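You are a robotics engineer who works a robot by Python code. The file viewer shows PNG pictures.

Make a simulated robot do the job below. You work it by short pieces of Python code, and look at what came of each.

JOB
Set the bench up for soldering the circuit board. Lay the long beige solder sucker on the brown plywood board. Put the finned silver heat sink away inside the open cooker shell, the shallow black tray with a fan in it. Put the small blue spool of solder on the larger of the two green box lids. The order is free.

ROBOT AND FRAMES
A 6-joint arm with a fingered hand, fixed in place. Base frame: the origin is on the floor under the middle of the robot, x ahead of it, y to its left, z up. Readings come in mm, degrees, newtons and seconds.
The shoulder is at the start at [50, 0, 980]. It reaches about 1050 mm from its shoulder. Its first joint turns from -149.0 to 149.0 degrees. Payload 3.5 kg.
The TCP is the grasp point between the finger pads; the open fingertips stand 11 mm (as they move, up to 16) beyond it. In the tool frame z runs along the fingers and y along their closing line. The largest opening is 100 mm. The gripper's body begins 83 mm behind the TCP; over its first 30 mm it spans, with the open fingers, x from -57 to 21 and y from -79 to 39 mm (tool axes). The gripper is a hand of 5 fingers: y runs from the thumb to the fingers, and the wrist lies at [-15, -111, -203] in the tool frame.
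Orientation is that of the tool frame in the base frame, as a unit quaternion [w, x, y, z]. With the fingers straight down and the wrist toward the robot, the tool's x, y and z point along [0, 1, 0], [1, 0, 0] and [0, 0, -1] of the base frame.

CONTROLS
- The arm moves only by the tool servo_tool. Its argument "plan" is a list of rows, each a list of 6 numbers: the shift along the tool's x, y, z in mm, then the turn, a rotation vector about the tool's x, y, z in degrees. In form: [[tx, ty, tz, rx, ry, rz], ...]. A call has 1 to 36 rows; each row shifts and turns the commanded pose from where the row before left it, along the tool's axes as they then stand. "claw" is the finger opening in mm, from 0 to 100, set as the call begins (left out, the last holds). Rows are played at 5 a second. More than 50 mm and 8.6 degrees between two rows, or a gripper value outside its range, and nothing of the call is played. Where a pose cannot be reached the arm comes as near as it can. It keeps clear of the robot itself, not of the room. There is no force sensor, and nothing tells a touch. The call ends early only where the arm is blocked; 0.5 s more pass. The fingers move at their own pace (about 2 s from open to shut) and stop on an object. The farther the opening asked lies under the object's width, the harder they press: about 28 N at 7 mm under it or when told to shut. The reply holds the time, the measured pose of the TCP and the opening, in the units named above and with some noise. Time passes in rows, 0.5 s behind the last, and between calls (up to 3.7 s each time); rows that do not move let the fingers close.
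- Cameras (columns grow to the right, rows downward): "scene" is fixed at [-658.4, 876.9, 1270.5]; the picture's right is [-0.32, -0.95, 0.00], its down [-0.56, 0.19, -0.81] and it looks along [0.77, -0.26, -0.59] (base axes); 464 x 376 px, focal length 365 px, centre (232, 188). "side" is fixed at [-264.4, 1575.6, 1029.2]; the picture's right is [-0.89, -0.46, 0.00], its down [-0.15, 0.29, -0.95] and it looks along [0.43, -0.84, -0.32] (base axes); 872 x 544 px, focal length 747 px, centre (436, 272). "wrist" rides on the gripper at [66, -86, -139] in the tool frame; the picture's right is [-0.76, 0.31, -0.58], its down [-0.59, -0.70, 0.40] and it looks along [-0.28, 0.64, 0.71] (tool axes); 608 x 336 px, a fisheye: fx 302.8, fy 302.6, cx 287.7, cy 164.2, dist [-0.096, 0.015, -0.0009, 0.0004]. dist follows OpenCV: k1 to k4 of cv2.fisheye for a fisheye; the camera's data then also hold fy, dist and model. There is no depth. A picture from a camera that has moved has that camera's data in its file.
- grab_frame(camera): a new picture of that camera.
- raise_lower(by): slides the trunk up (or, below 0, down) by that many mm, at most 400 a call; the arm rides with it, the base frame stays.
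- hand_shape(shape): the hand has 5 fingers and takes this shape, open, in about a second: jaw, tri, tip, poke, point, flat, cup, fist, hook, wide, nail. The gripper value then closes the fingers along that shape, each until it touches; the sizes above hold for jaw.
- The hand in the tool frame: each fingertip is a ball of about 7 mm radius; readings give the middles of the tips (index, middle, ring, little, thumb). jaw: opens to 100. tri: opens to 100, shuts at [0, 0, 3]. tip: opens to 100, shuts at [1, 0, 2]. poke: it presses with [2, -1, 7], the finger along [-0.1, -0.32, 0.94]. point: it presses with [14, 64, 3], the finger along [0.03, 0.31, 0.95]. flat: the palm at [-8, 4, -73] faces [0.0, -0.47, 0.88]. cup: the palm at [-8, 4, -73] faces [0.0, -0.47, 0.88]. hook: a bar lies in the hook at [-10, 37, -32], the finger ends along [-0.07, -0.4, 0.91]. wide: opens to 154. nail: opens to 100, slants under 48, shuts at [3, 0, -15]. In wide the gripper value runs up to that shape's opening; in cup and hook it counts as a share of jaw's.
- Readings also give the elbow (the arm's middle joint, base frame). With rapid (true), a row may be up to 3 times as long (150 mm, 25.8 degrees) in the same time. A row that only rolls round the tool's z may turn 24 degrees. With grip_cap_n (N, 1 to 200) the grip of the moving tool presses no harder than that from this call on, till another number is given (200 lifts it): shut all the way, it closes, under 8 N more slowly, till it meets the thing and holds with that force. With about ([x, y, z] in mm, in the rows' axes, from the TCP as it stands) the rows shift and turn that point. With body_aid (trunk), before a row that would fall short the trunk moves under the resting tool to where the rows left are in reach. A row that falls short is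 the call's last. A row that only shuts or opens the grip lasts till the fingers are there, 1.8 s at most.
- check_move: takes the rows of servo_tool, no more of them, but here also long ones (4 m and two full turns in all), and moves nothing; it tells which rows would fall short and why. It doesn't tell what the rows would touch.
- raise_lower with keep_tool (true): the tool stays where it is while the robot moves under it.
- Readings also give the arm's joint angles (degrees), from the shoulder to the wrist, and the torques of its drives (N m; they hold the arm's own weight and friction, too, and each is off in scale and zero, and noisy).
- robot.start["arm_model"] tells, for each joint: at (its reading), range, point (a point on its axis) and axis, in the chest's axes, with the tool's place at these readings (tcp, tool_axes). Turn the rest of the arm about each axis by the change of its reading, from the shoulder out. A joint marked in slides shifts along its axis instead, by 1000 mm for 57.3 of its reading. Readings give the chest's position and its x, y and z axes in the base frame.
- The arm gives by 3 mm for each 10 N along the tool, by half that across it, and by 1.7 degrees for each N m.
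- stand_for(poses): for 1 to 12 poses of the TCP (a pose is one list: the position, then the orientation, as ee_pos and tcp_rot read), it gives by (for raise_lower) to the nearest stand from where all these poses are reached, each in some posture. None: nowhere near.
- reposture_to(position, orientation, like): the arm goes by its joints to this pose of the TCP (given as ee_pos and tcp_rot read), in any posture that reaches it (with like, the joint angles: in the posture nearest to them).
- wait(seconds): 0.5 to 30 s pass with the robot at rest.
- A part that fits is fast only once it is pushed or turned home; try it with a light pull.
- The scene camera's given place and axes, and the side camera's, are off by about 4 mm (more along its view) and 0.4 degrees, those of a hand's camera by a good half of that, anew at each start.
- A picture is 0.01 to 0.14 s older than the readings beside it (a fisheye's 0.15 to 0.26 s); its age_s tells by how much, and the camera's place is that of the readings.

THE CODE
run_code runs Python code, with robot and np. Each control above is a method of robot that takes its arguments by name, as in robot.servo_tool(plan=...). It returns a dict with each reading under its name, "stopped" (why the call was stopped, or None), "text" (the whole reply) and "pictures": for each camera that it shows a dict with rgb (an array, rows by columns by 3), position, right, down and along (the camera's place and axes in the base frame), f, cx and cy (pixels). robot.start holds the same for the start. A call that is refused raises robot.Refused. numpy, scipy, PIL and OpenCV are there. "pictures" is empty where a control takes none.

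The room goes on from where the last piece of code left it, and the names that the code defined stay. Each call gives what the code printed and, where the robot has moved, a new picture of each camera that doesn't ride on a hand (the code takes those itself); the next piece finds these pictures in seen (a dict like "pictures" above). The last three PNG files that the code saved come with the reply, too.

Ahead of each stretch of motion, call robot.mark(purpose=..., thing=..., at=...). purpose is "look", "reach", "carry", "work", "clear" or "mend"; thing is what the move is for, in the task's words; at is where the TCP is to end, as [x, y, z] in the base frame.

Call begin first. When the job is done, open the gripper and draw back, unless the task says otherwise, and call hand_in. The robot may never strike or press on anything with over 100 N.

Request:
begin()

```text
The code runs in /workdir/runs/start0.
clock: 0.0
ee_pos: [53.2, 535.4, 917.4]
tcp_rot: [0.0, 0.707, 0.707, -0.001]
gripper_width: 100.3
shape: jaw
fingertips: [[6.2, 56.0, 0.6], [-10.5, 56.7, 3.5], [-28.0, 56.1, -0.4], [-43.0, 53.2, -21.4], [0.0, -57.7, 2.7]]
joint angles: [-101.6, 104.9, 0.0, 3.8, -38.5, -108.7, 90.0]
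joint torques: [-1.52, 14.18, -2.09, 7.41, -0.57, 0.2, 0.15]
elbow: [-36.2, 421.5, 1095.2]
trunk travel left (down, up): [-475.0, 235.0]
chest position: [-1.4, 2.5, 979.3]
chest axes: [[1.0, 0.0004, 0.0008], [-0.0004, 1.0, -0.0019], [-0.0008, 0.0019, 1.0]]
at 0 s; pictures: scene, side
```

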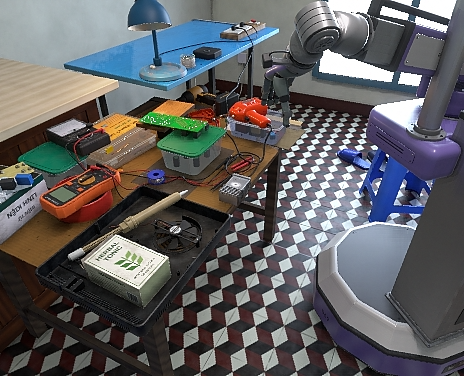

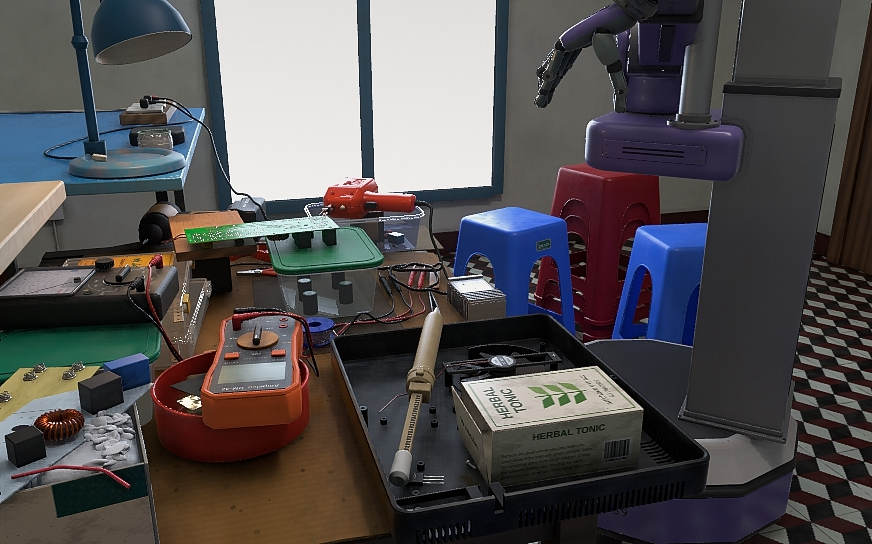

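```python
import numpy as np, cv2
from PIL import Image
print({k:v for k,v in robot.start.items() if k not in('pictures','text')})
P=robot.start['pictures']
for k,p in P.items():
    print(k,{a:b for a,b in p.items() if a!='rgb'})
def up(img,name,s=3,box=None):
    if box is not None: img=img[box[1]:box[3],box[0]:box[2]]
    Image.fromarray(img).resize((int(img.shape[1]*s),int(img.shape[0]*s)),Image.LANCZOS).save(name)
up(P['scene']['rgb'],'scene0.png',4,(0,60,330,376))
up(P['side']['rgb'],'side0.png',2.5,(0,150,600,544))
w=robot.grab_frame(camera='wrist')
print(w.keys())
w0=w['pictures']['wrist']
print({a:b for a,b in w0.items() if a!='rgb'})
up(w0['rgb'],'w0.png',2)
```

```text
{'stopped': None, 'clock': 0.0, 'ee_pos': [53.2, 535.4, 917.4], 'tcp_rot': [0.0, 0.707, 0.707, -0.001], 'gripper_width': 100.3, 'shape': 'jaw', 'fingertips': [[6.2, 56.0, 0.6], [-10.5, 56.7, 3.5], [-28.0, 56.1, -0.4], [-43.0, 53.2, -21.4], [0.0, -57.7, 2.7]], 'joint angles': [-101.6, 104.9, 0.0, 3.8, -38.5, -108.7, 90.0], 'joint torques': [-1.52, 14.18, -2.09, 7.41, -0.57, 0.2, 0.15], 'elbow': [-36.2, 421.5, 1095.2], 'trunk travel left (down, up)': [-475.0, 235.0], 'chest position': [-1.4, 2.5, 979.3], 'chest axes': [[1.0, 0.0004, 0.0008], [-0.0004, 1.0, -0.0019], [-0.0008, 0.0019, 1.0]], 'arm_model': {'at': [-101.59, 104.88, 0.0, 3.82, -38.51, -108.72, 90.04], 'range': [[-147.0, 147.0], [38.0, 138.0], [0.0, 0.0], [0.0, 19.0], [-164.0, 164.0], [-115.0, 115.0], [-172.0, 172.0]], 'point': [[50.7, -1.6, -129.7], [50.8, -1.9, 0.3], [-19.0, 338.8, 93.4], [-35.9, 420.9, 115.9], [-35.9, 420.9, 115.9], [-55.2, 515.5, 141.8], [-16.2, 515.7, 89.8]], 'axis': [[-0.0008, 0.0019, -1.0], [0.9796, 0.2008, -0.0004], [0.0, 0.0, 0.0], [-0.1939, 0.9463, 0.2588], [-0.1939, 0.9463, 0.2588], [0.7992, -0.0007, 0.6011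], [0.6011, 0.0025, -0.7992]], 'slides': [False, False, False, True, False, False, False], 'tcp': [55.8, 531.1, -61.2], 'tool_axes': [[-0.0004, 1.0, 0.0028], [1.0, 0.0004, -0.0009], [-0.0009, 0.0028, -1.0]]}}
scene {'position': array([-658.4,  876.9, 1270.5]), 'right': array([-0.3185, -0.9479,  0.    ]), 'down': array([-0.5573,  0.1872, -0.809 ]), 'along': array([ 0.7668, -0.2576, -0.5879]), 'f': 364.7, 'cx': 232.0, 'cy': 188.0, 'age_s': 0.102}
wrist {'position': array([ -30.2,  600. , 1056.7]), 'right': array([ 0.3069, -0.7552,  0.5792]), 'down': array([-0.702 , -0.5905, -0.398 ]), 'along': array([ 0.6426, -0.2844, -0.7114]), 'f': 302.8, 'cx': 287.7, 'cy': 164.2, 'fy': 302.6, 'dist': array([-0.096 ,  0.015 , -0.0009,  0.0004]), 'model': 'fisheye', 'age_s': 0.242}
side {'position': array([-264.4, 1575.6, 1029.2]), 'right': array([-0.8887, -0.4584,  0.    ]), 'down': array([-0.1486,  0.288 , -0.946 ]), 'along': array([ 0.4337, -0.8408, -0.324 ]), 'f': 747.3, 'cx': 436.0, 'cy': 272.0, 'age_s': 0.102}
dict_keys(['stopped', 'text', 'taken', 'pictures'])
{'position': array([ -30.2,  600. , 1056.7]), 'right': array([ 0.3069, -0.7552,  0.5792]), 'down': array([-0.702 , -0.5905, -0.398 ]), 'along': array([ 0.6426, -0.2844, -0.7114]), 'f': 302.8, 'cx': 287.7, 'cy': 164.2, 'fy': 302.6, 'dist': array([-0.096 ,  0.015 , -0.0009,  0.0004]), 'model': 'fisheye', 'age_s': 0.242}
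at 0 s; pictures: scene0.png, side0.png, w0.png
```

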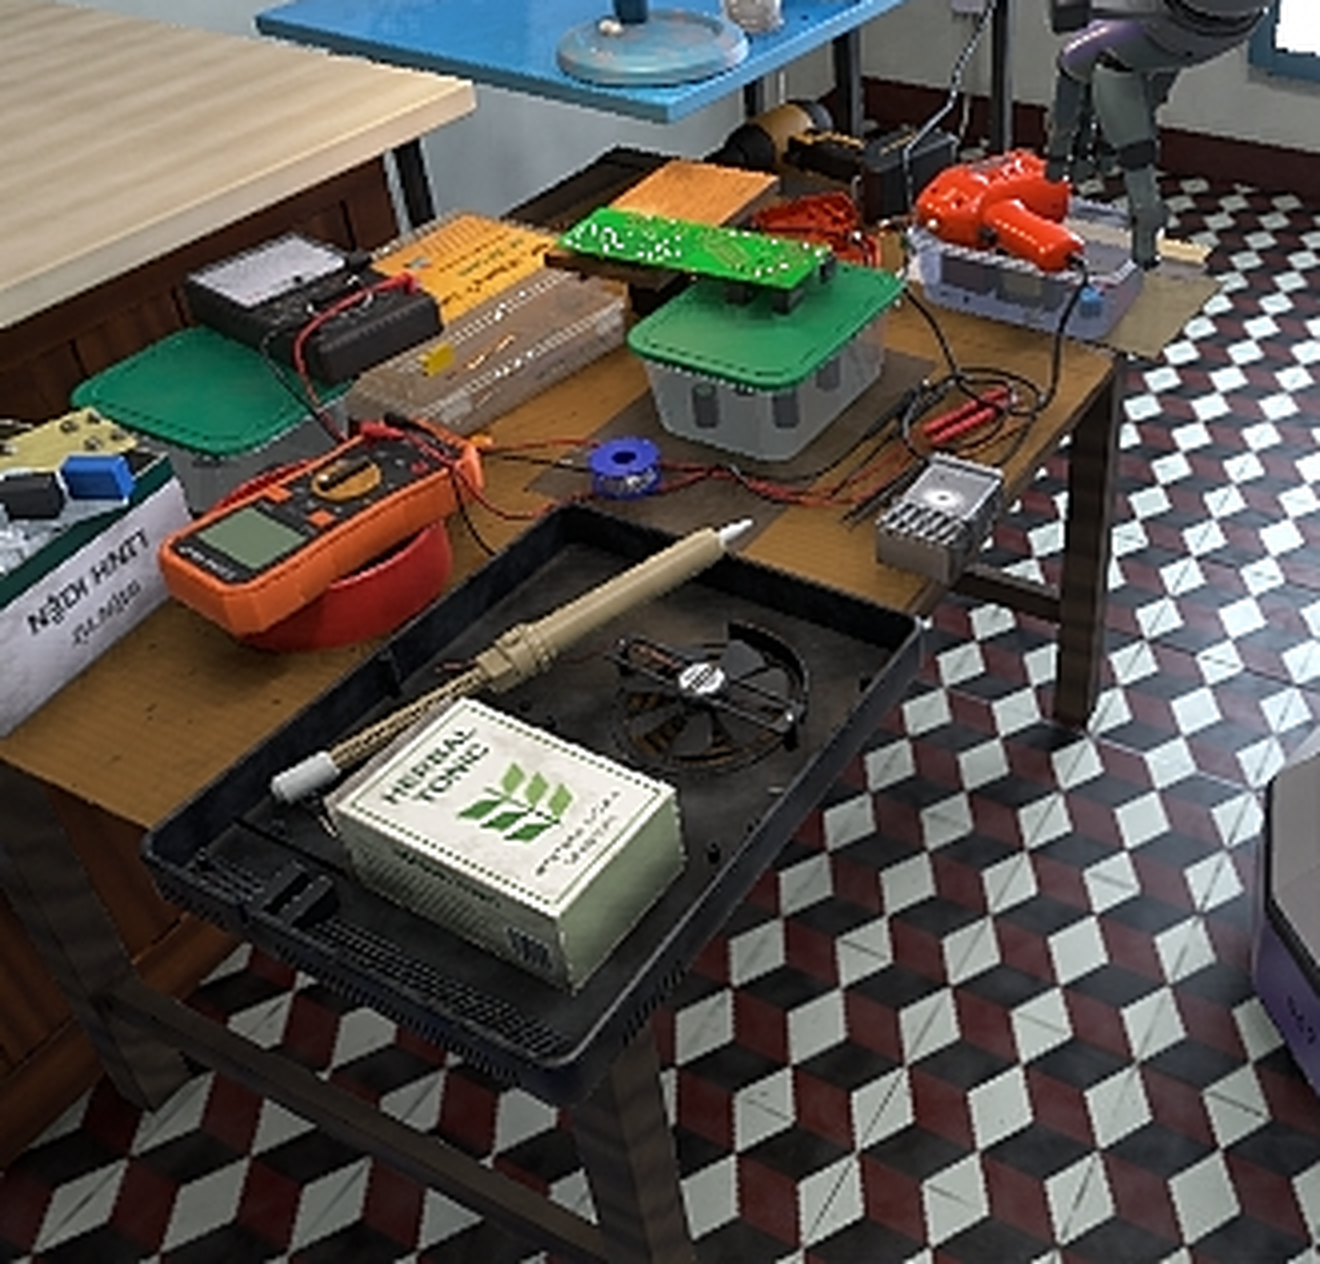

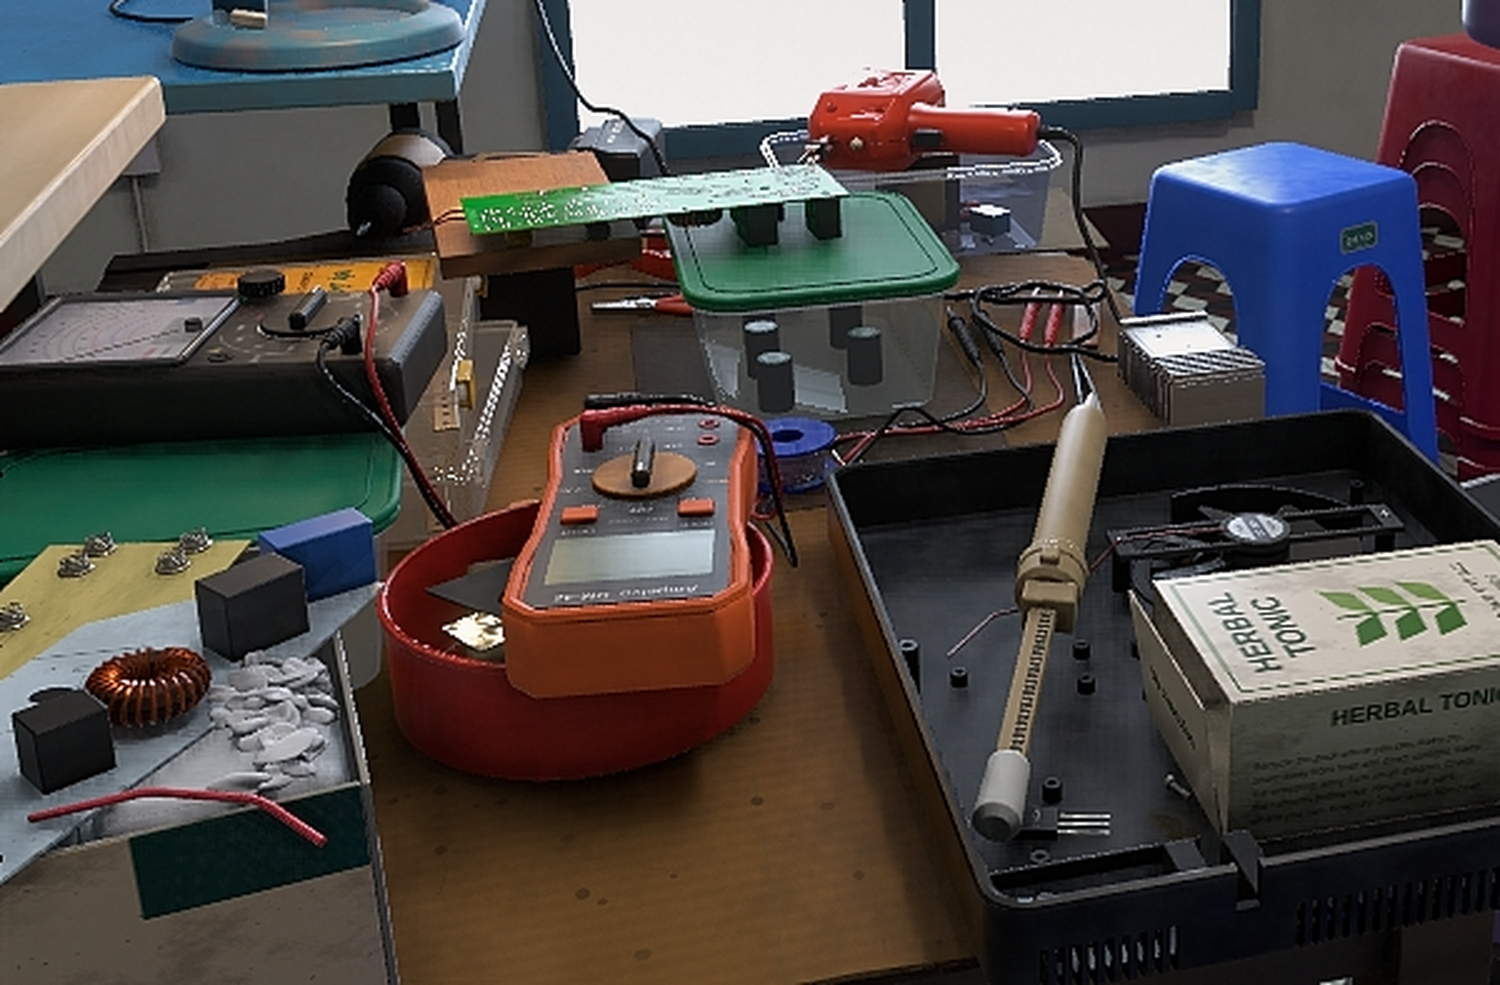

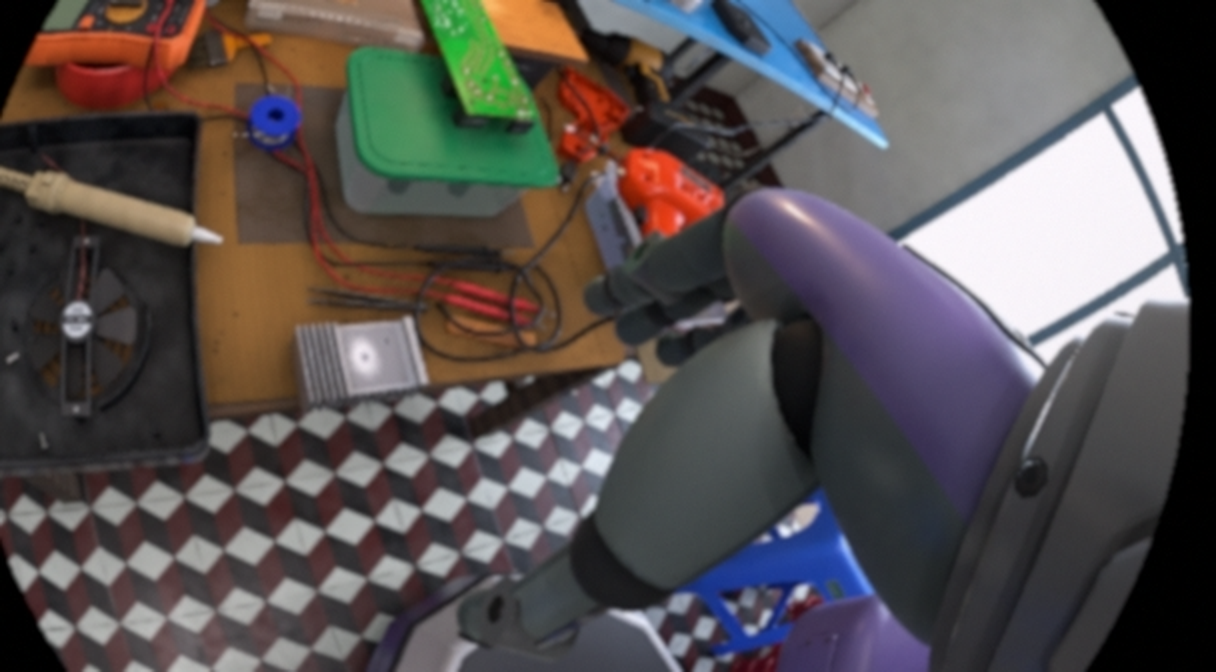

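```python
from scipy.spatial.transform import Rotation as Rot
from PIL import ImageDraw
def camR(c):
    R=np.array([c['right'],c['down'],c['along']],float).T
    u,s,vt=np.linalg.svd(R); return u@vt
def ray(c,uv):
    u,v=uv
    if c.get('model')=='fisheye':
        x=(u-c['cx'])/c['f']; y=(v-c['cy'])/c['fy']; td=np.hypot(x,y); k=c['dist']; t=td
        for _ in range(30):
            f=t*(1+k[0]*t**2+k[1]*t**4+k[2]*t**6+k[3]*t**8)-td
            df=1+3*k[0]*t**2+5*k[1]*t**4+7*k[2]*t**6+9*k[3]*t**8
            t-=f/df
        d=np.array([np.sin(t)*x/max(td,1e-9),np.sin(t)*y/max(td,1e-9),np.cos(t)])
    else:
        d=np.array([(u-c['cx'])/c['f'],(v-c['cy'])/c['f'],1.]); d/=np.linalg.norm(d)
    return np.array(c['position'],float),camR(c)@d
def proj(c,p):
    q=(np.atleast_2d(np.array(p,float))-np.array(c['position']))@camR(c)
    if c.get('model')=='fisheye':
        r=np.hypot(q[:,0],q[:,1]); t=np.arctan2(r,q[:,2]); k=c['dist']
        td=t*(1+k[0]*t**2+k[1]*t**4+k[2]*t**6+k[3]*t**8)
        o=np.c_[c['cx']+c['f']*td*q[:,0]/np.maximum(r,1e-9),c['cy']+c['fy']*td*q[:,1]/np.maximum(r,1e-9)]
    else:
        o=np.c_[c['cx']+c['f']*q[:,0]/q[:,2],c['cy']+c['f']*q[:,1]/q[:,2]]
    return o[0] if np.ndim(p)==1 else o
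def tri(*obs):
    A=np.zeros((3,3));b=np.zeros(3);rs=[]
    for c,uv in obs:
        o,d=ray(c,uv);M=np.eye(3)-np.outer(d,d);A+=M;b+=M@o;rs.append((o,M))
    p=np.linalg.solve(A,b)
    return np.round(p,1),[round(float(np.linalg.norm(M@(p-o))),1) for o,M in rs]
def onz(c,uv,z):
    o,d=ray(c,uv);return np.round(o+d*(z-o[2])/d[2],1)
def avg(cam,n=6):
    ps=[robot.grab_frame(camera=cam)['pictures'][cam] for _ in range(n)]
    p=dict(ps[-1]);p['rgb']=np.mean([q['rgb'].astype(float) for q in ps],0).round().astype(np.uint8)
    for k in('position','right','down','along'): p[k]=np.mean([q[k] for q in ps],0)
    return p
def crop(c,name,box,s=8,pts=None,gamma=1.0,step=10,lines=None):
    img=c['rgb'][box[1]:box[3],box[0]:box[2]]
    if gamma!=1: img=(255*(img/255.)**gamma).astype(np.uint8)
    im=Image.fromarray(img).resize((int(img.shape[1]*s),int(img.shape[0]*s)),Image.BICUBIC)
    d=ImageDraw.Draw(im)
    for u in range((box[0]//step+1)*step,box[2],step):
        x=(u-box[0]+.5)*s; d.line([x,0,x,8],fill=(255,255,0)); d.text((x+2,8),str(u),fill=(255,255,0))
    for v in range((box[1]//step+1)*step,box[3],step):
        y=(v-box[1]+.5)*s; d.line([0,y,8,y],fill=(255,255,0)); d.text((10,y-5),str(v),fill=(255,255,0))
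    f=lambda p:((proj(c,p)-np.array(box[:2])+.5)*s)
    if pts is not None:
        for i,p in enumerate(pts):
            x,y=f(np.array(p,float)); d.ellipse([x-3,y-3,x+3,y+3],outline=(255,0,255)); d.text((x+4,y),str(i),fill=(255,0,255))
    if lines is not None:
        for L in lines:
            L=np.array(L,float)
            for a,b in zip(L[:-1],L[1:]):
                q=f(np.linspace(a,b,8)); d.line([tuple(x) for x in q],fill=(0,255,255))
    im.save(name)
S0=avg('scene');D0=avg('side');W0=avg('wrist')
crop(S0,'a.png',(90,80,250,200),9)
crop(D0,'b.png',(130,180,400,360),5.5)
crop(W0,'c.png',(90,0,340,210),6)
```

```text
at 0 s; pictures: a.png, b.png, c.png
```

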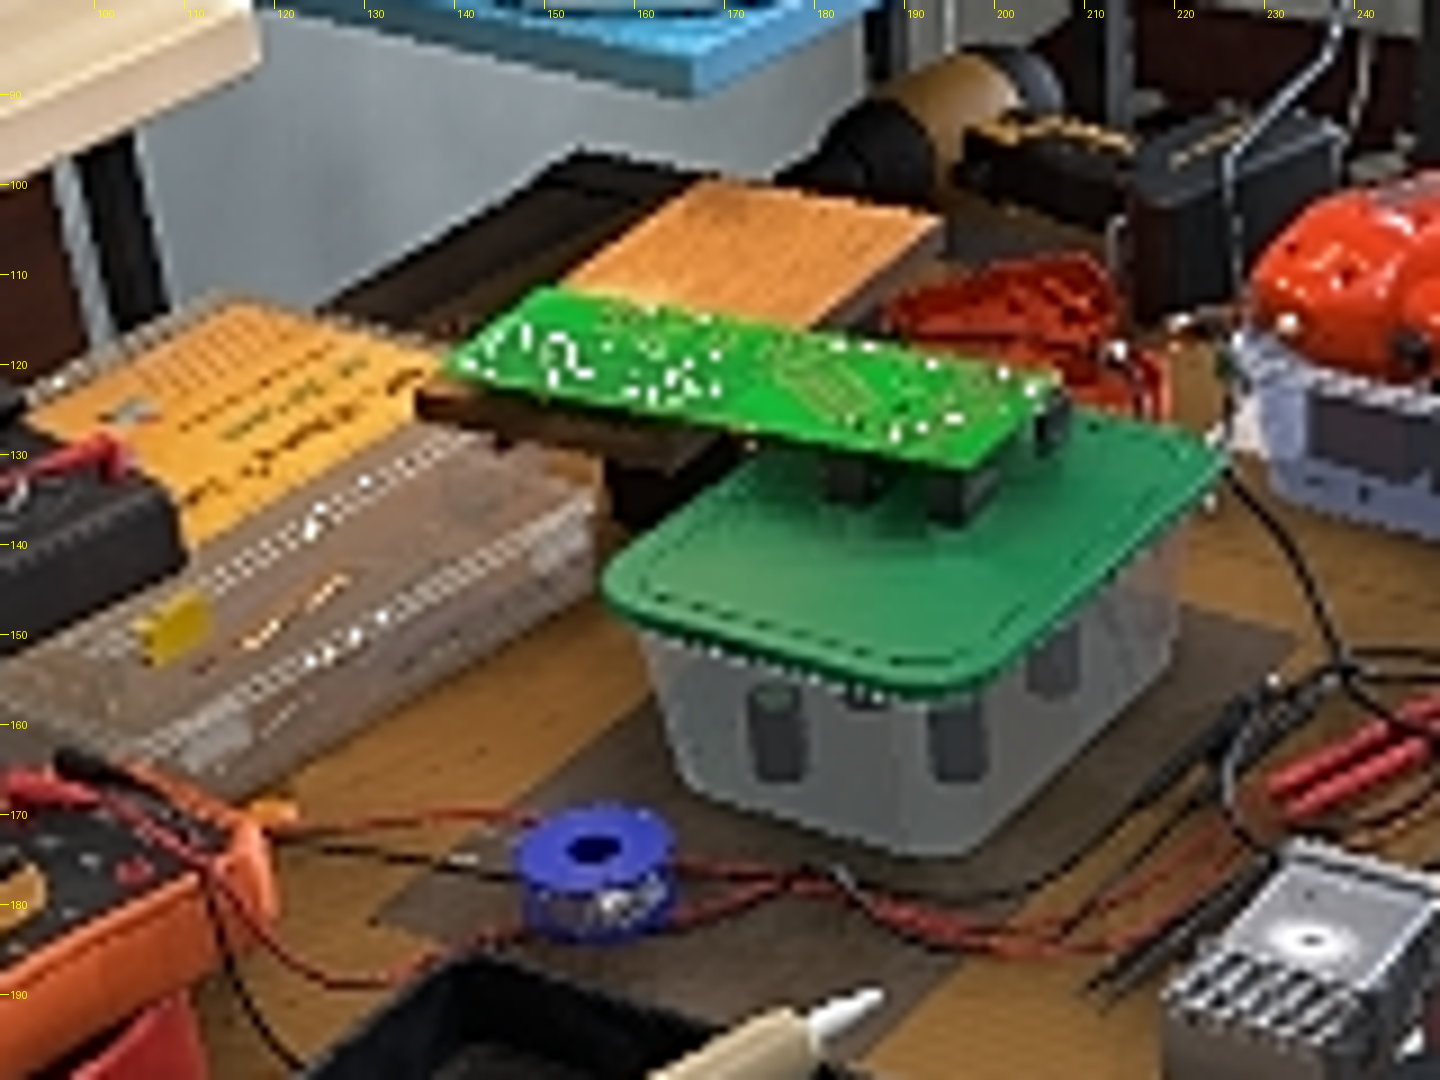

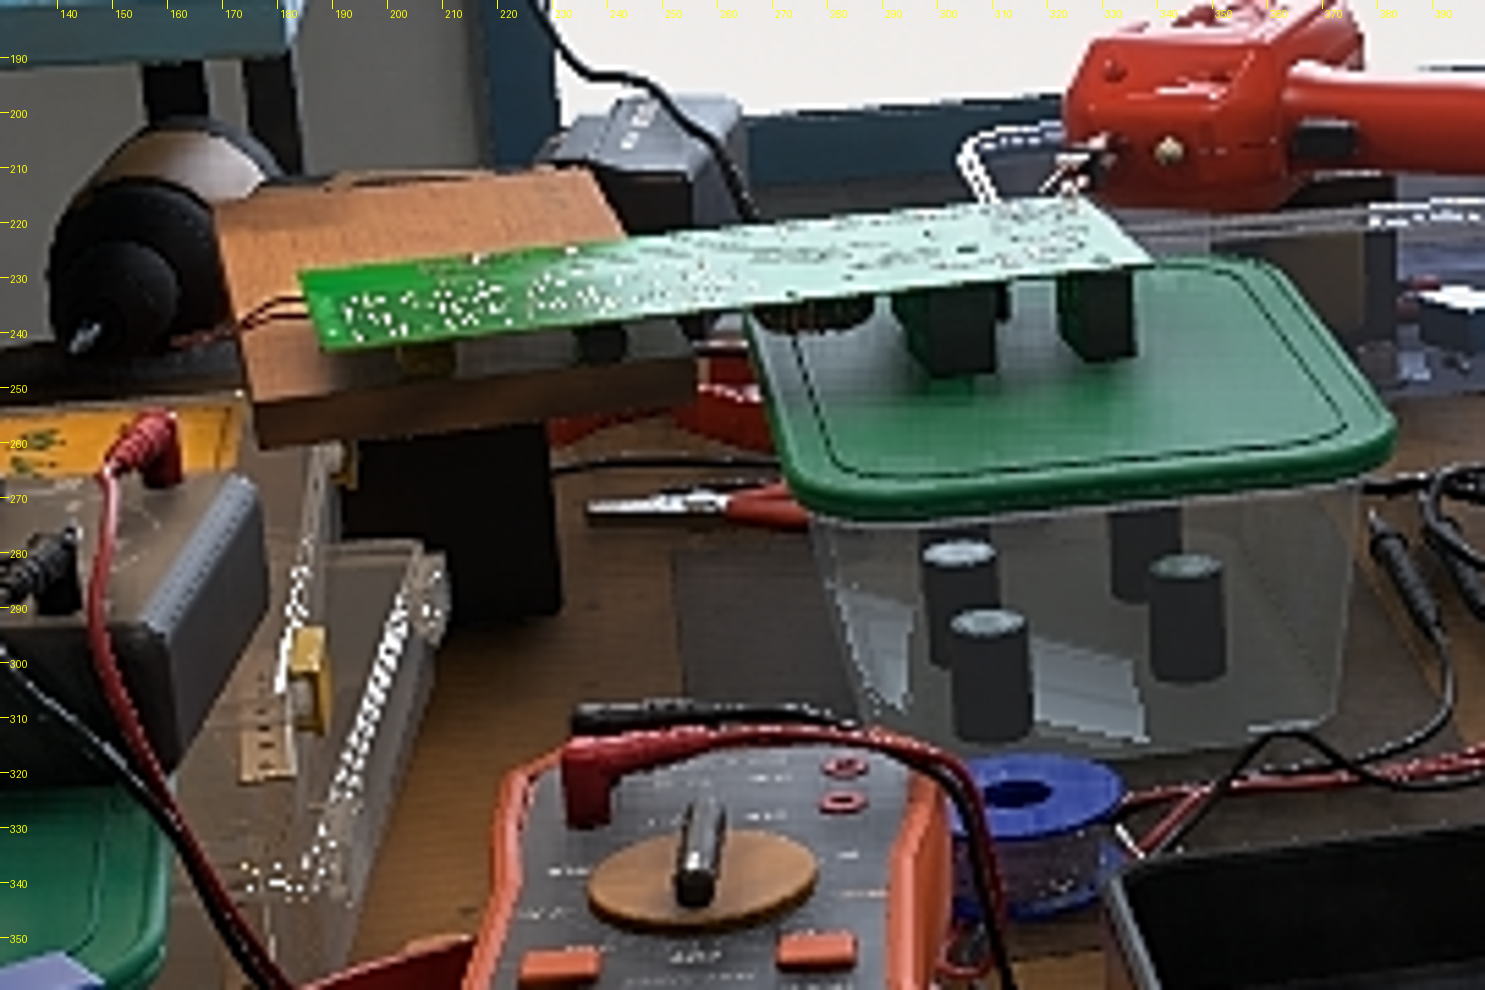

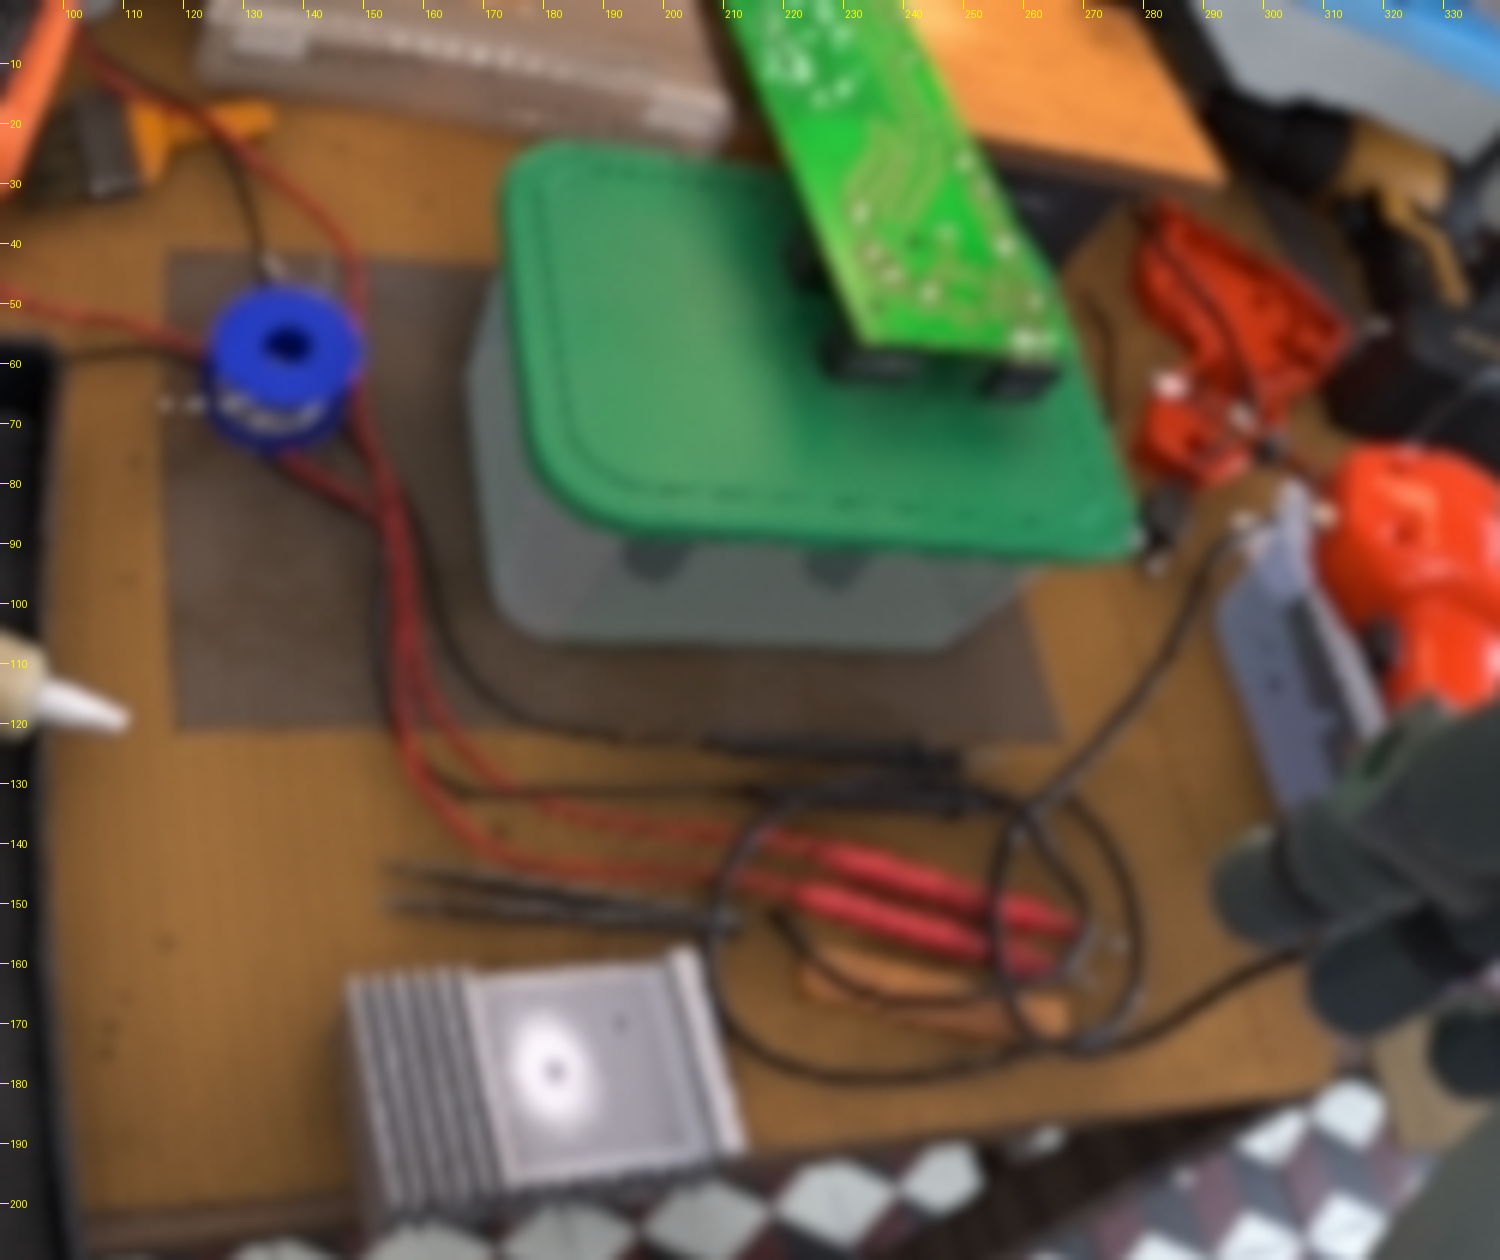

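```python
crop(S0,'a.png',(30,160,260,350),6.5,gamma=.7)
crop(D0,'b.png',(320,260,720,544),3.8,gamma=.7,step=20)
crop(S0,'c.png',(0,105,130,230),11,gamma=.8)
```

```text
at 0 s; pictures: a.png, b.png, c.png
```

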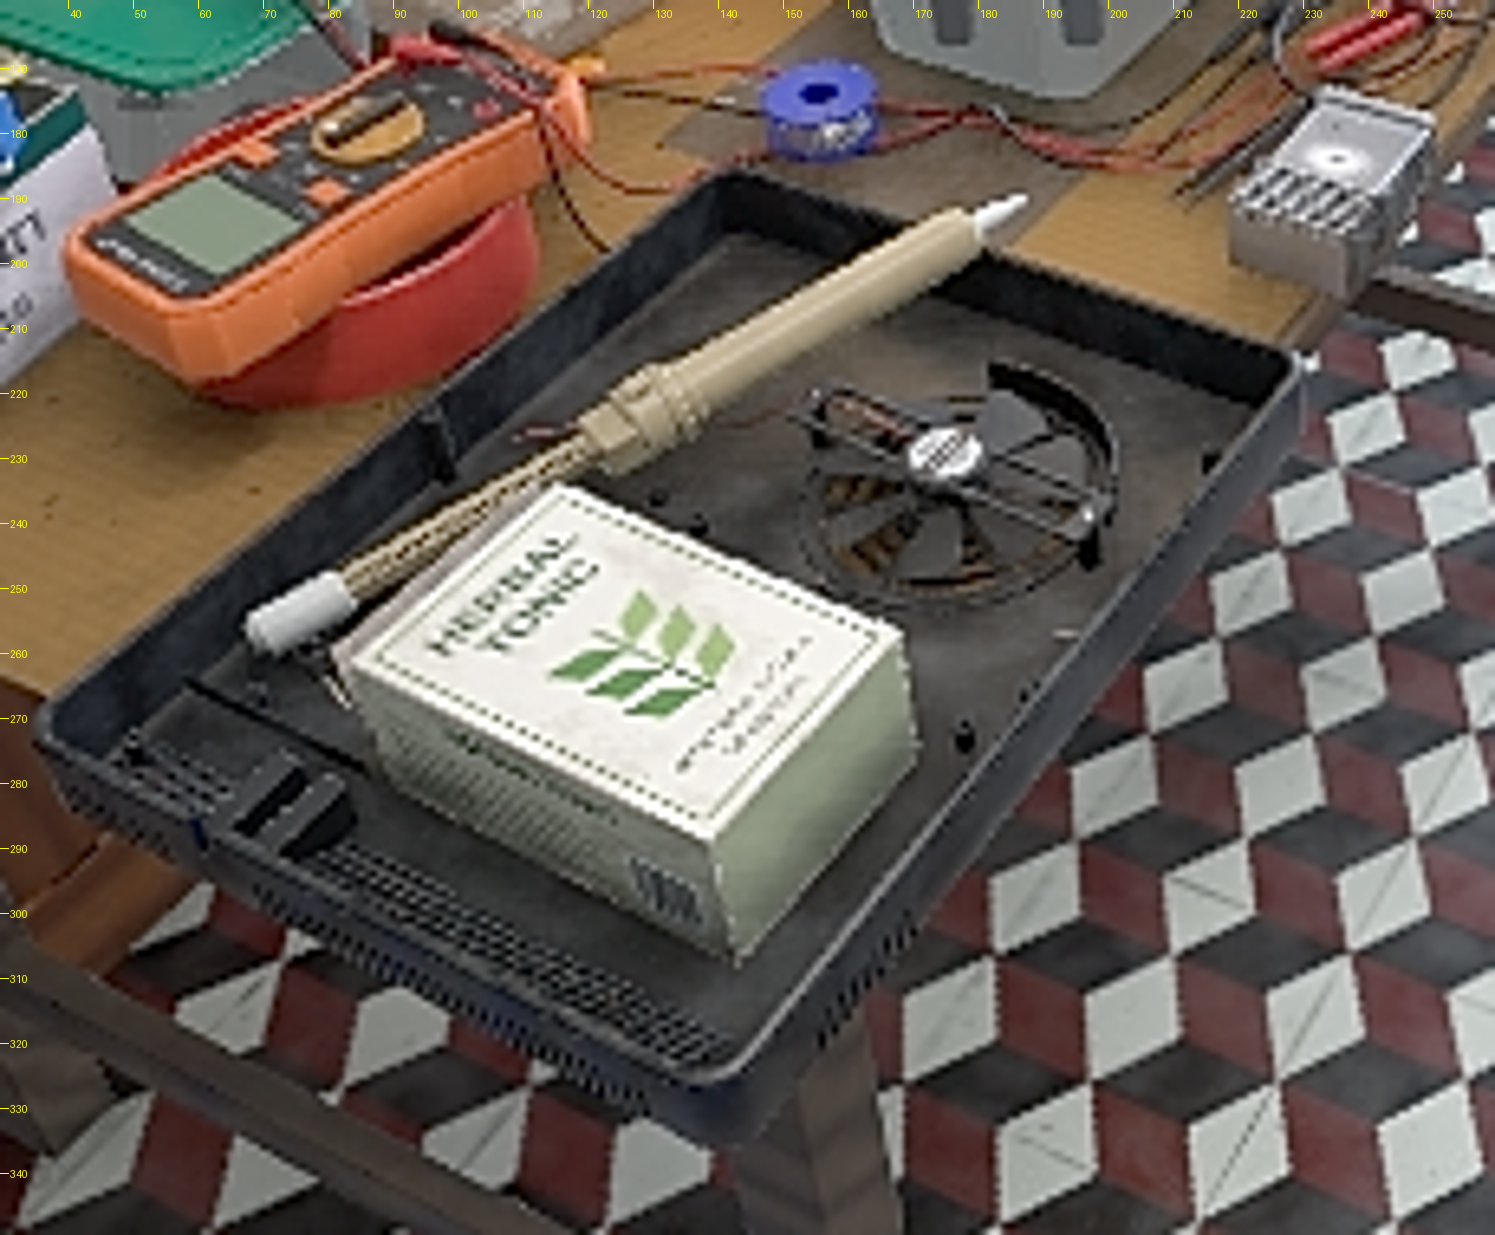

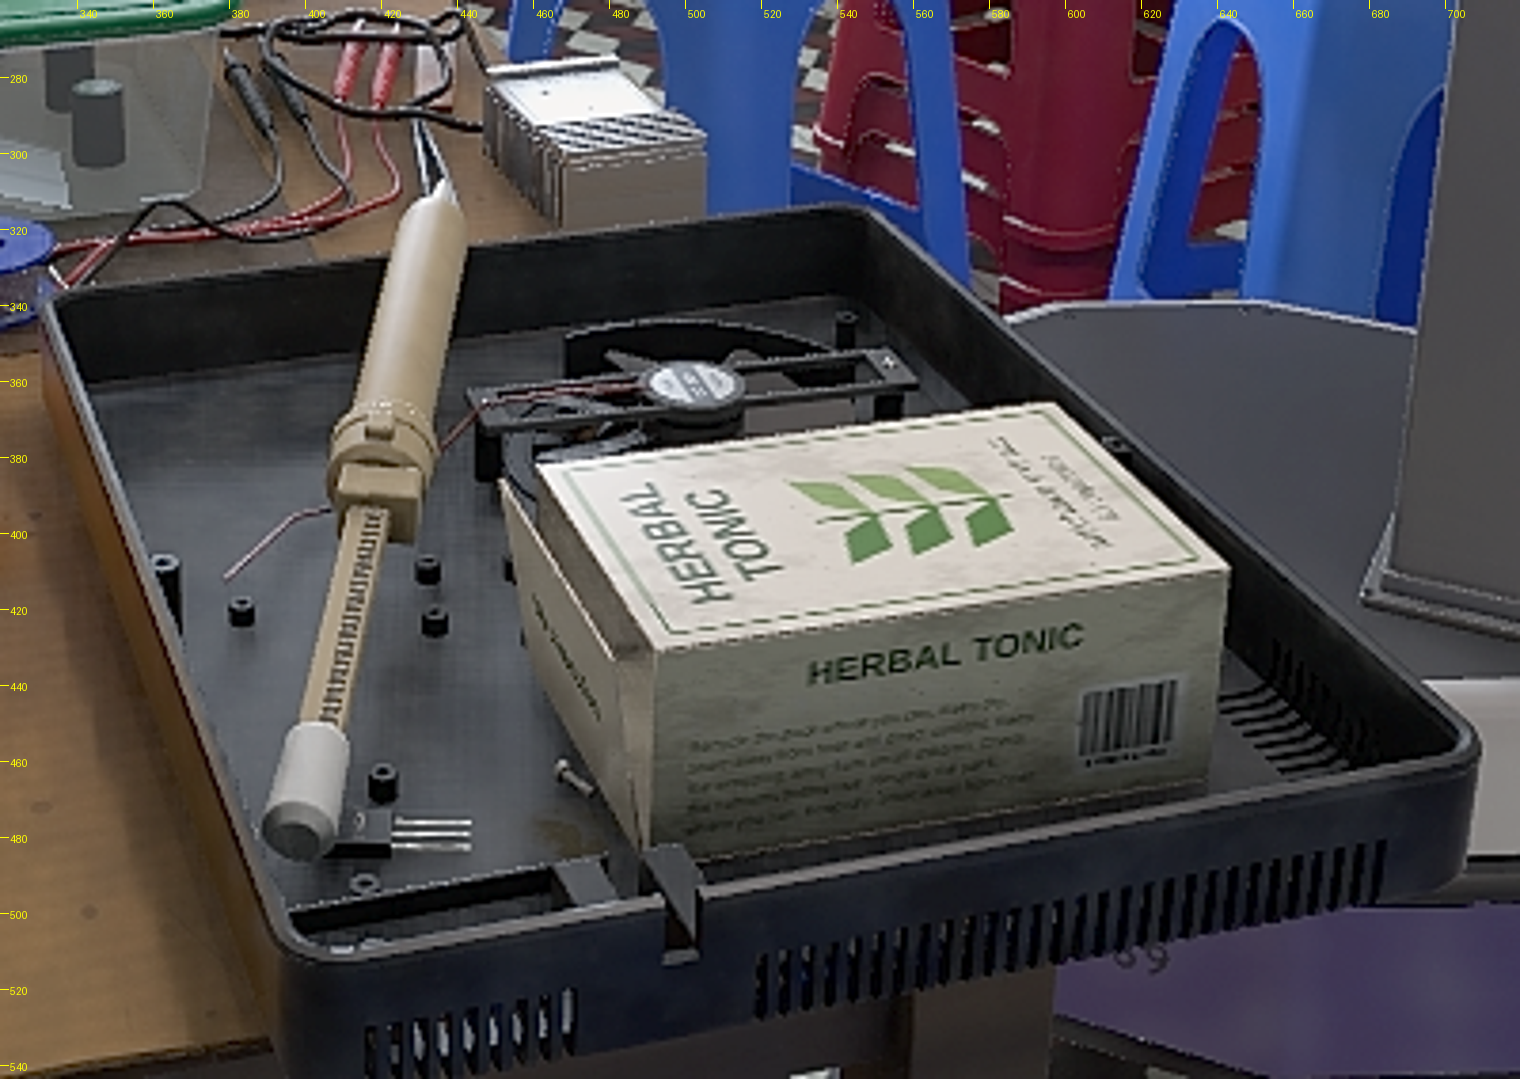

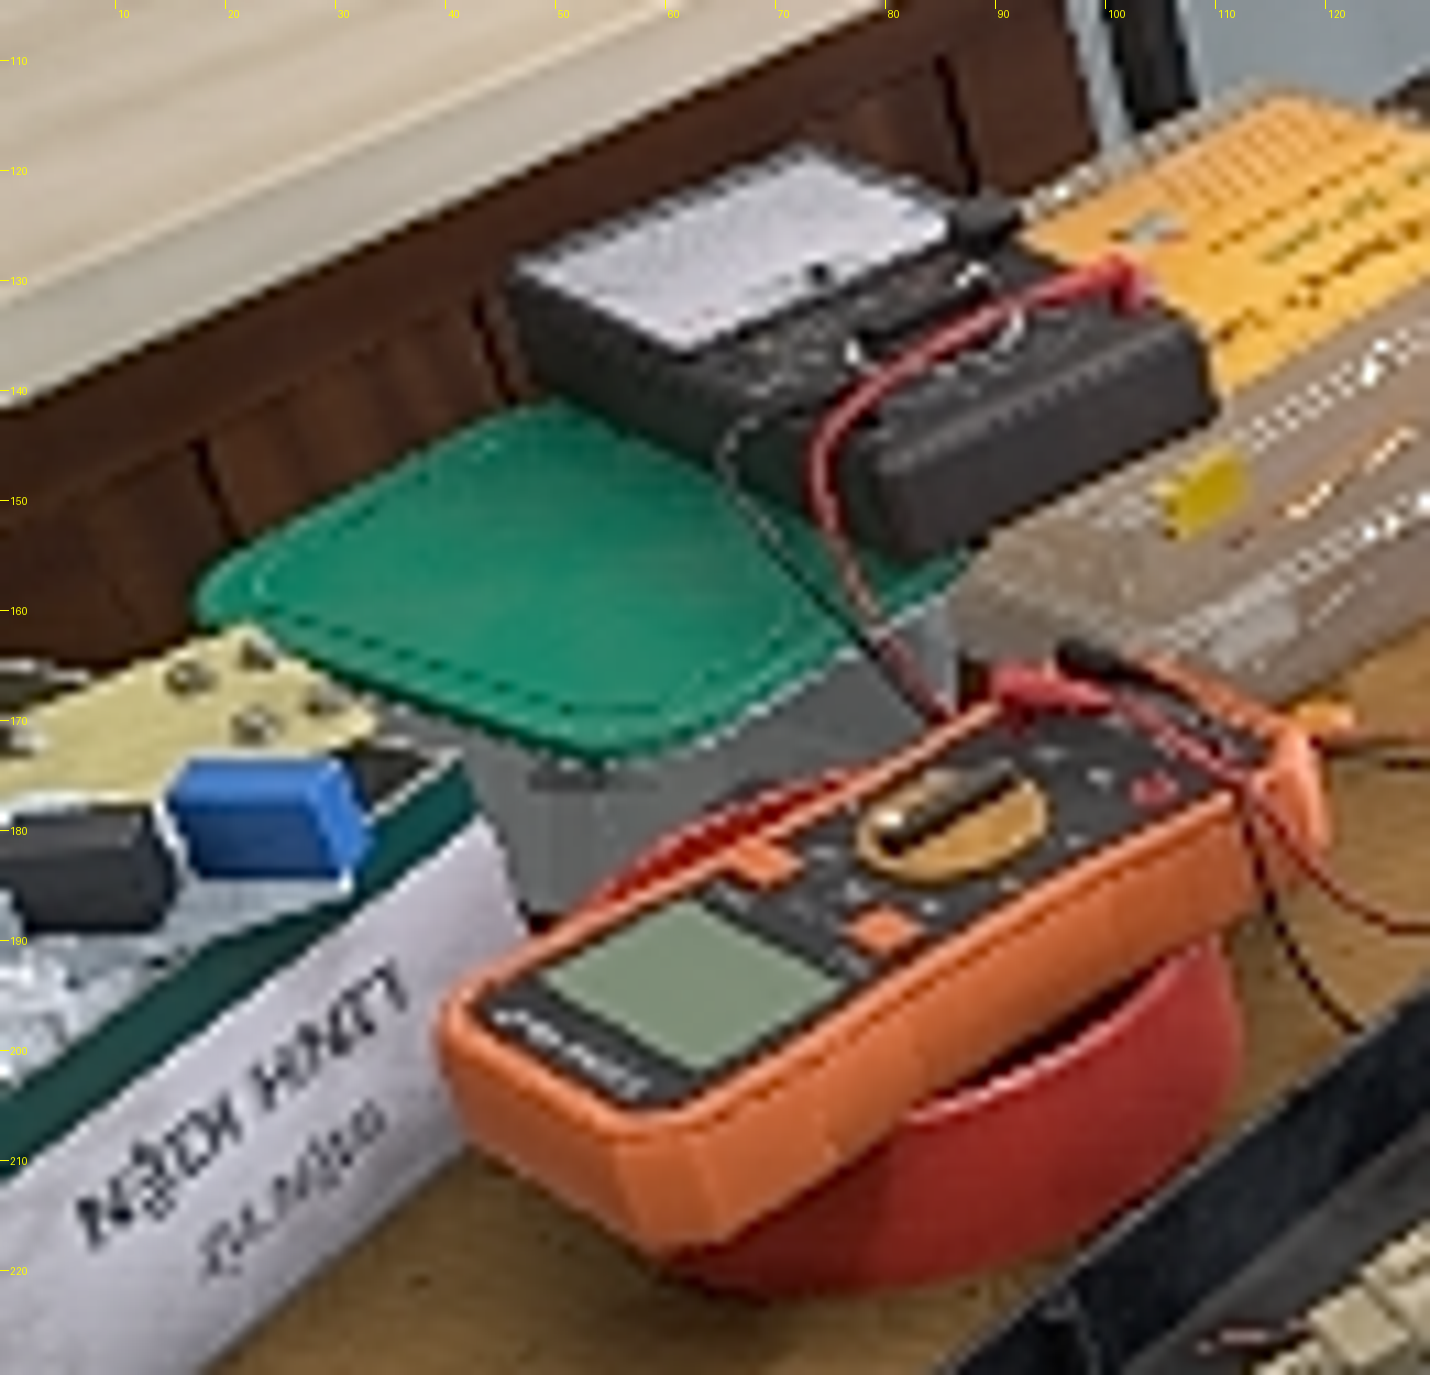

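```python
def cv(c,box,s): return lambda X,Y:(c,(X/s+box[0]-.5,Y/s+box[1]-.5))
sa=cv(S0,(90,80),9); db=cv(D0,(130,180),5.5); wc=cv(W0,(90,0),6)
sa2=cv(S0,(30,160),6.5); db2=cv(D0,(320,260),3.8); sc2=cv(S0,(0,105),11); w2=cv(W0,(0,0),2)
F={
'spool hole':[sa(595,849),db(1019,793),wc(288,343)],
'ply far right':[sa(941,217),db(590,169),wc(1226,181)],
'ply far left':[sa(703,179),db(214,205)],
'ply near left':[sa(415,392),db(254,403)],
'ply near right':[sa(672,456),db(697,357)],
'pcb near right':[sa(975,467),db(1154,264),wc(866,342)],
'pcb far right':[sa(1065,378),db(1080,196),wc(1062,356)],
'pcb near left':[sa(436,374),db(325,350)],
'pcb far left':[sa(540,288),db(298,271)],
'sucker tip':[sa2(1027,200),db2(446,180),wc(128,719)],
'sucker end':[sa2(256,638),db2(298,835)],
'fan hub':[sa2(945,452),db2(693,382),w2(77,320)],
'box A':[sa2(562,484),db2(538,465)],
'box B':[sa2(905,632),db2(1053,403)],
'box C':[sa2(715,837),db2(1230,569)],
'box D':[sa2(350,662),db2(655,652)],
'box C bottom':[sa2(738,964),db2(1208,790)],
'hs hole':[sa2(1337,159),wc(555,1071)],
'hs near left':[sa2(1230,205),db2(564,157),wc(349,978)],
'hs near right':[sa2(1340,237),db2(706,143),wc(390,1205)],
'hs far left':[sa2(1322,88),db2(486,68),wc(692,950)],
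'hs far right':[sa2(1434,112),db2(617,58),wc(745,1147)],
'mat near left':[sa(370,918),wc(165,252)],
'mat far right':[sa(1296,635),wc(1064,742)],
'tray far left':[sa2(728,170),db2(48,298),wc(52,345)],
'tray far right':[sa2(1300,358),db2(868,205),w2(205,452)],
'tray near right':[sa2(722,1080),db2(1478,745)],
'tray near left':[sa2(42,722),db2(300,953)],
}
G={}
for k,v in F.items():
    G[k],e=tri(*v); print(k,G[k],e)
```

```text
spool hole [330.1 799.9 627.5] [0.4, 5.4, 5.6]
ply far right [644.5 591.4 707.8] [1.7, 5.6, 4.9]
ply far left [713.9 682.  706.7] [3.2, 3.2]
ply near left [550.6 825.3 704. ] [1.6, 1.6]
ply near right [471.9 739.7 702.8] [0.4, 0.4]
pcb near right [390.9 641.8 720.2] [0.9, 5.3, 4.4]
pcb far right [449.8 592.7 720.9] [1.4, 3.9, 3.4]
pcb near left [531.  817.3 719.3] [1.7, 1.7]
pcb far left [588.9 769.  722.1] [2.4, 2.4]
sucker tip [175.1 731.  655.5] [0.9, 5.3, 6.2]
sucker end [  45.9 1054.8  616.7] [1.9, 1.9]
fan hub [ 52.  794.6 629.6] [1.2, 5.2, 4.6]
box A [ 36.9 936.1 666.8] [1.9, 1.9]
box B [-77.5 830.3 666.5] [3.0, 3.0]
box C [-144.5  903.1  665.8] [3.3, 3.3]
box D [ -30.1 1010.9  666.3] [2.2, 2.2]
box C bottom [-144.5  905.3  601.2] [3.8, 3.8]
hs hole [191.1 583.1 632.9] [1.8, 1.8]
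hs near left [169.5 641.4 634.8] [1.5, 5.2, 6.1]
hs near right [127.5 601.  634.8] [1.9, 6.1, 4.3]
hs far left [238.5 571.8 639.2] [0.9, 6.0, 5.4]
hs far right [198.4 530.2 639.1] [2.9, 8.0, 5.5]
mat near left [357.3 880.8 599.2] [1.8, 1.8]
mat far right [444.1 500.4 596. ] [0.3, 0.3]
tray far left [263.  851.8 639.1] [0.7, 4.0, 4.6]
tray far right [ 45.1 646.4 640.8] [3.8, 6.3, 2.8]
tray near right [-210.7  913.4  637.8] [2.5, 2.5]
tray near left [   7.5 1118.8  636.4] [1.2, 1.2]
at 0 s; pictures: none, as the robot has not moved
```

```python
from scipy.optimize import least_squares
def adj(c,x):
    c2=dict(c);R=Rot.from_rotvec(np.radians(x[3:6])).as_matrix()@camR(c)
    c2['position']=np.array(c['position'])+x[:3];c2['right'],c2['down'],c2['along']=R.T;return c2
cams=[S0,D0,W0]
idx=lambda c:[i for i,k in enumerate(cams) if k is c][0]
keys=list(F)
def res(x):
    cs=[adj(c,x[6*i:6*i+6]) for i,c in enumerate(cams)];r=[]
    for j,k in enumerate(keys):
        p=x[18+3*j:21+3*j]
        for c,uv in F[k]: r+=list((proj(cs[idx(c)],p)-uv)/0.6)
    for i,(a,b) in enumerate([(4,.4),(4,.4),(2.5,.3)]):
        r+=list(x[6*i:6*i+3]/a)+list(x[6*i+3:6*i+6]/b)
    return np.array(r)
x0=np.r_[np.zeros(18),np.concatenate([G[k] for k in keys])]
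sol=least_squares(res,x0,loss='soft_l1');x=sol.x
print(np.round(x[:18].reshape(3,6),2))
S1,D1,W1=[adj(c,x[6*i:6*i+6]) for i,c in enumerate(cams)]
corr=x[:18].reshape(3,6).copy()
for j,k in enumerate(keys):
    G[k]=x[18+3*j:21+3*j]
    print(k,np.round(G[k],1),[np.round(np.linalg.norm(proj([S1,D1,W1][idx(c)],G[k])-uv),1) for c,uv in F[k]])
def ortho(c,z,xr,yr,s=3,name=None,gamma=.8,grid=50,marks=None):
    # top view: picture right = +x, picture up = +y
    xs=np.arange(xr[0],xr[1],1/s);ys=np.arange(yr[1],yr[0],-1/s)
    X,Y=np.meshgrid(xs,ys);uv=proj(c,np.c_[X.ravel(),Y.ravel(),np.full(X.size,z)]).astype(np.float32).reshape(*X.shape,2)
    im=cv2.remap(c['rgb'],uv[...,0],uv[...,1],cv2.INTER_CUBIC)
    im=Image.fromarray((255*(im/255.)**gamma).astype(np.uint8));d=ImageDraw.Draw(im)
    for gx in range(int(np.ceil(xr[0]/grid))*grid,int(xr[1]),grid):
        d.text(((gx-xr[0])*s+2,2),str(gx),fill=(255,255,0))
        for gy in range(int(np.ceil(yr[0]/grid))*grid,int(yr[1]),grid):
            a,b=(gx-xr[0])*s,(yr[1]-gy)*s;d.line([a-4,b,a+4,b],fill=(255,255,0));d.line([a,b-4,a,b+4],fill=(255,255,0))
    for gy in range(int(np.ceil(yr[0]/grid))*grid,int(yr[1]),grid): d.text((2,(yr[1]-gy)*s),str(gy),fill=(255,255,0))
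    if marks is not None:
        for L in marks:
            q=[((p[0]-xr[0])*s,(yr[1]-p[1])*s) for p in L]
            if len(q)>1: d.line(q,fill=(0,255,255))
            else: a,b=q[0];d.ellipse([a-4,b-4,a+4,b+4],outline=(255,0,255))
    if name: im.save(name)
    return im
ortho(S1,690,(250,800),(500,1250),1.8,'a.png');ortho(D1,690,(250,800),(500,1250),1.8,'b.png')
crop(D0,'c.png',(0,230,230,420),6,gamma=.7)
```

```text
[[-0.69  0.64  1.65  0.19 -0.08 -0.05]
 [ 1.98 -0.54  0.18 -0.17 -0.07  0.42]
 [-0.43 -0.04 -0.69 -0.05  0.    0.04]]
spool hole [334.8 801.5 627.3] [np.float64(0.1), np.float64(0.3), np.float64(0.5)]
ply far right [656.1 591.  705.8] [np.float64(0.2), np.float64(0.2), np.float64(0.2)]
ply far left [728.2 681.7 705.8] [np.float64(0.4), np.float64(0.1)]
ply near left [561.3 826.5 704.4] [np.float64(0.1), np.float64(0.0)]
ply near right [484.1 739.5 704.6] [np.float64(1.5), np.float64(0.3)]
pcb near right [398.2 642.9 719.1] [np.float64(0.4), np.float64(0.1), np.float64(0.2)]
pcb far right [458.6 593.5 719.8] [np.float64(0.7), np.float64(0.7), np.float64(1.0)]
pcb near left [541.7 818.4 719.7] [np.float64(0.1), np.float64(0.0)]
pcb far left [600.7 769.6 722. ] [np.float64(0.2), np.float64(0.1)]
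sucker tip [179.2 732.1 656.5] [np.float64(0.8), np.float64(0.3), np.float64(0.7)]
sucker end [  49.8 1057.4  618.8] [np.float64(0.1), np.float64(0.0)]
fan hub [ 55.2 795.5 630.7] [np.float64(0.1), np.float64(0.1), np.float64(0.1)]
box A [ 42.2 938.2 668.4] [np.float64(0.2), np.float64(0.1)]
box B [-72.  831.7 667.5] [np.float64(0.0), np.float64(0.0)]
box C [-139.8  904.8  667.1] [np.float64(0.3), np.float64(0.1)]
box D [ -25.8 1013.2  668.1] [np.float64(0.2), np.float64(0.1)]
box C bottom [-140.2  907.1  602.5] [np.float64(0.6), np.float64(0.2)]
hs hole [190.2 584.3 634.9] [np.float64(0.2), np.float64(0.1)]
hs near left [173.8 643.2 636. ] [np.float64(1.1), np.float64(0.1), np.float64(0.3)]
hs near right [131.6 601.5 635.3] [np.float64(0.3), np.float64(0.2), np.float64(0.3)]
hs far left [243.8 572.1 639.3] [np.float64(0.4), np.float64(0.1), np.float64(0.1)]
hs far right [203.3 530.6 638.6] [np.float64(0.6), np.float64(0.7), np.float64(0.4)]
mat near left [357.3 881.6 600. ] [np.float64(0.2), np.float64(0.1)]
mat far right [439.8 501.5 599.5] [np.float64(0.7), np.float64(0.3)]
tray far left [267.3 853.7 639.4] [np.float64(0.3), np.float64(0.2), np.float64(0.2)]
tray far right [ 48.6 646.8 641. ] [np.float64(1.1), np.float64(0.3), np.float64(1.1)]
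tray near right [-205.7  915.   639.8] [np.float64(0.6), np.float64(0.2)]
tray near left [  11.2 1121.4  639.2] [np.float64(0.3), np.float64(0.1)]
at 0 s; pictures: a.png, b.png, c.png
```

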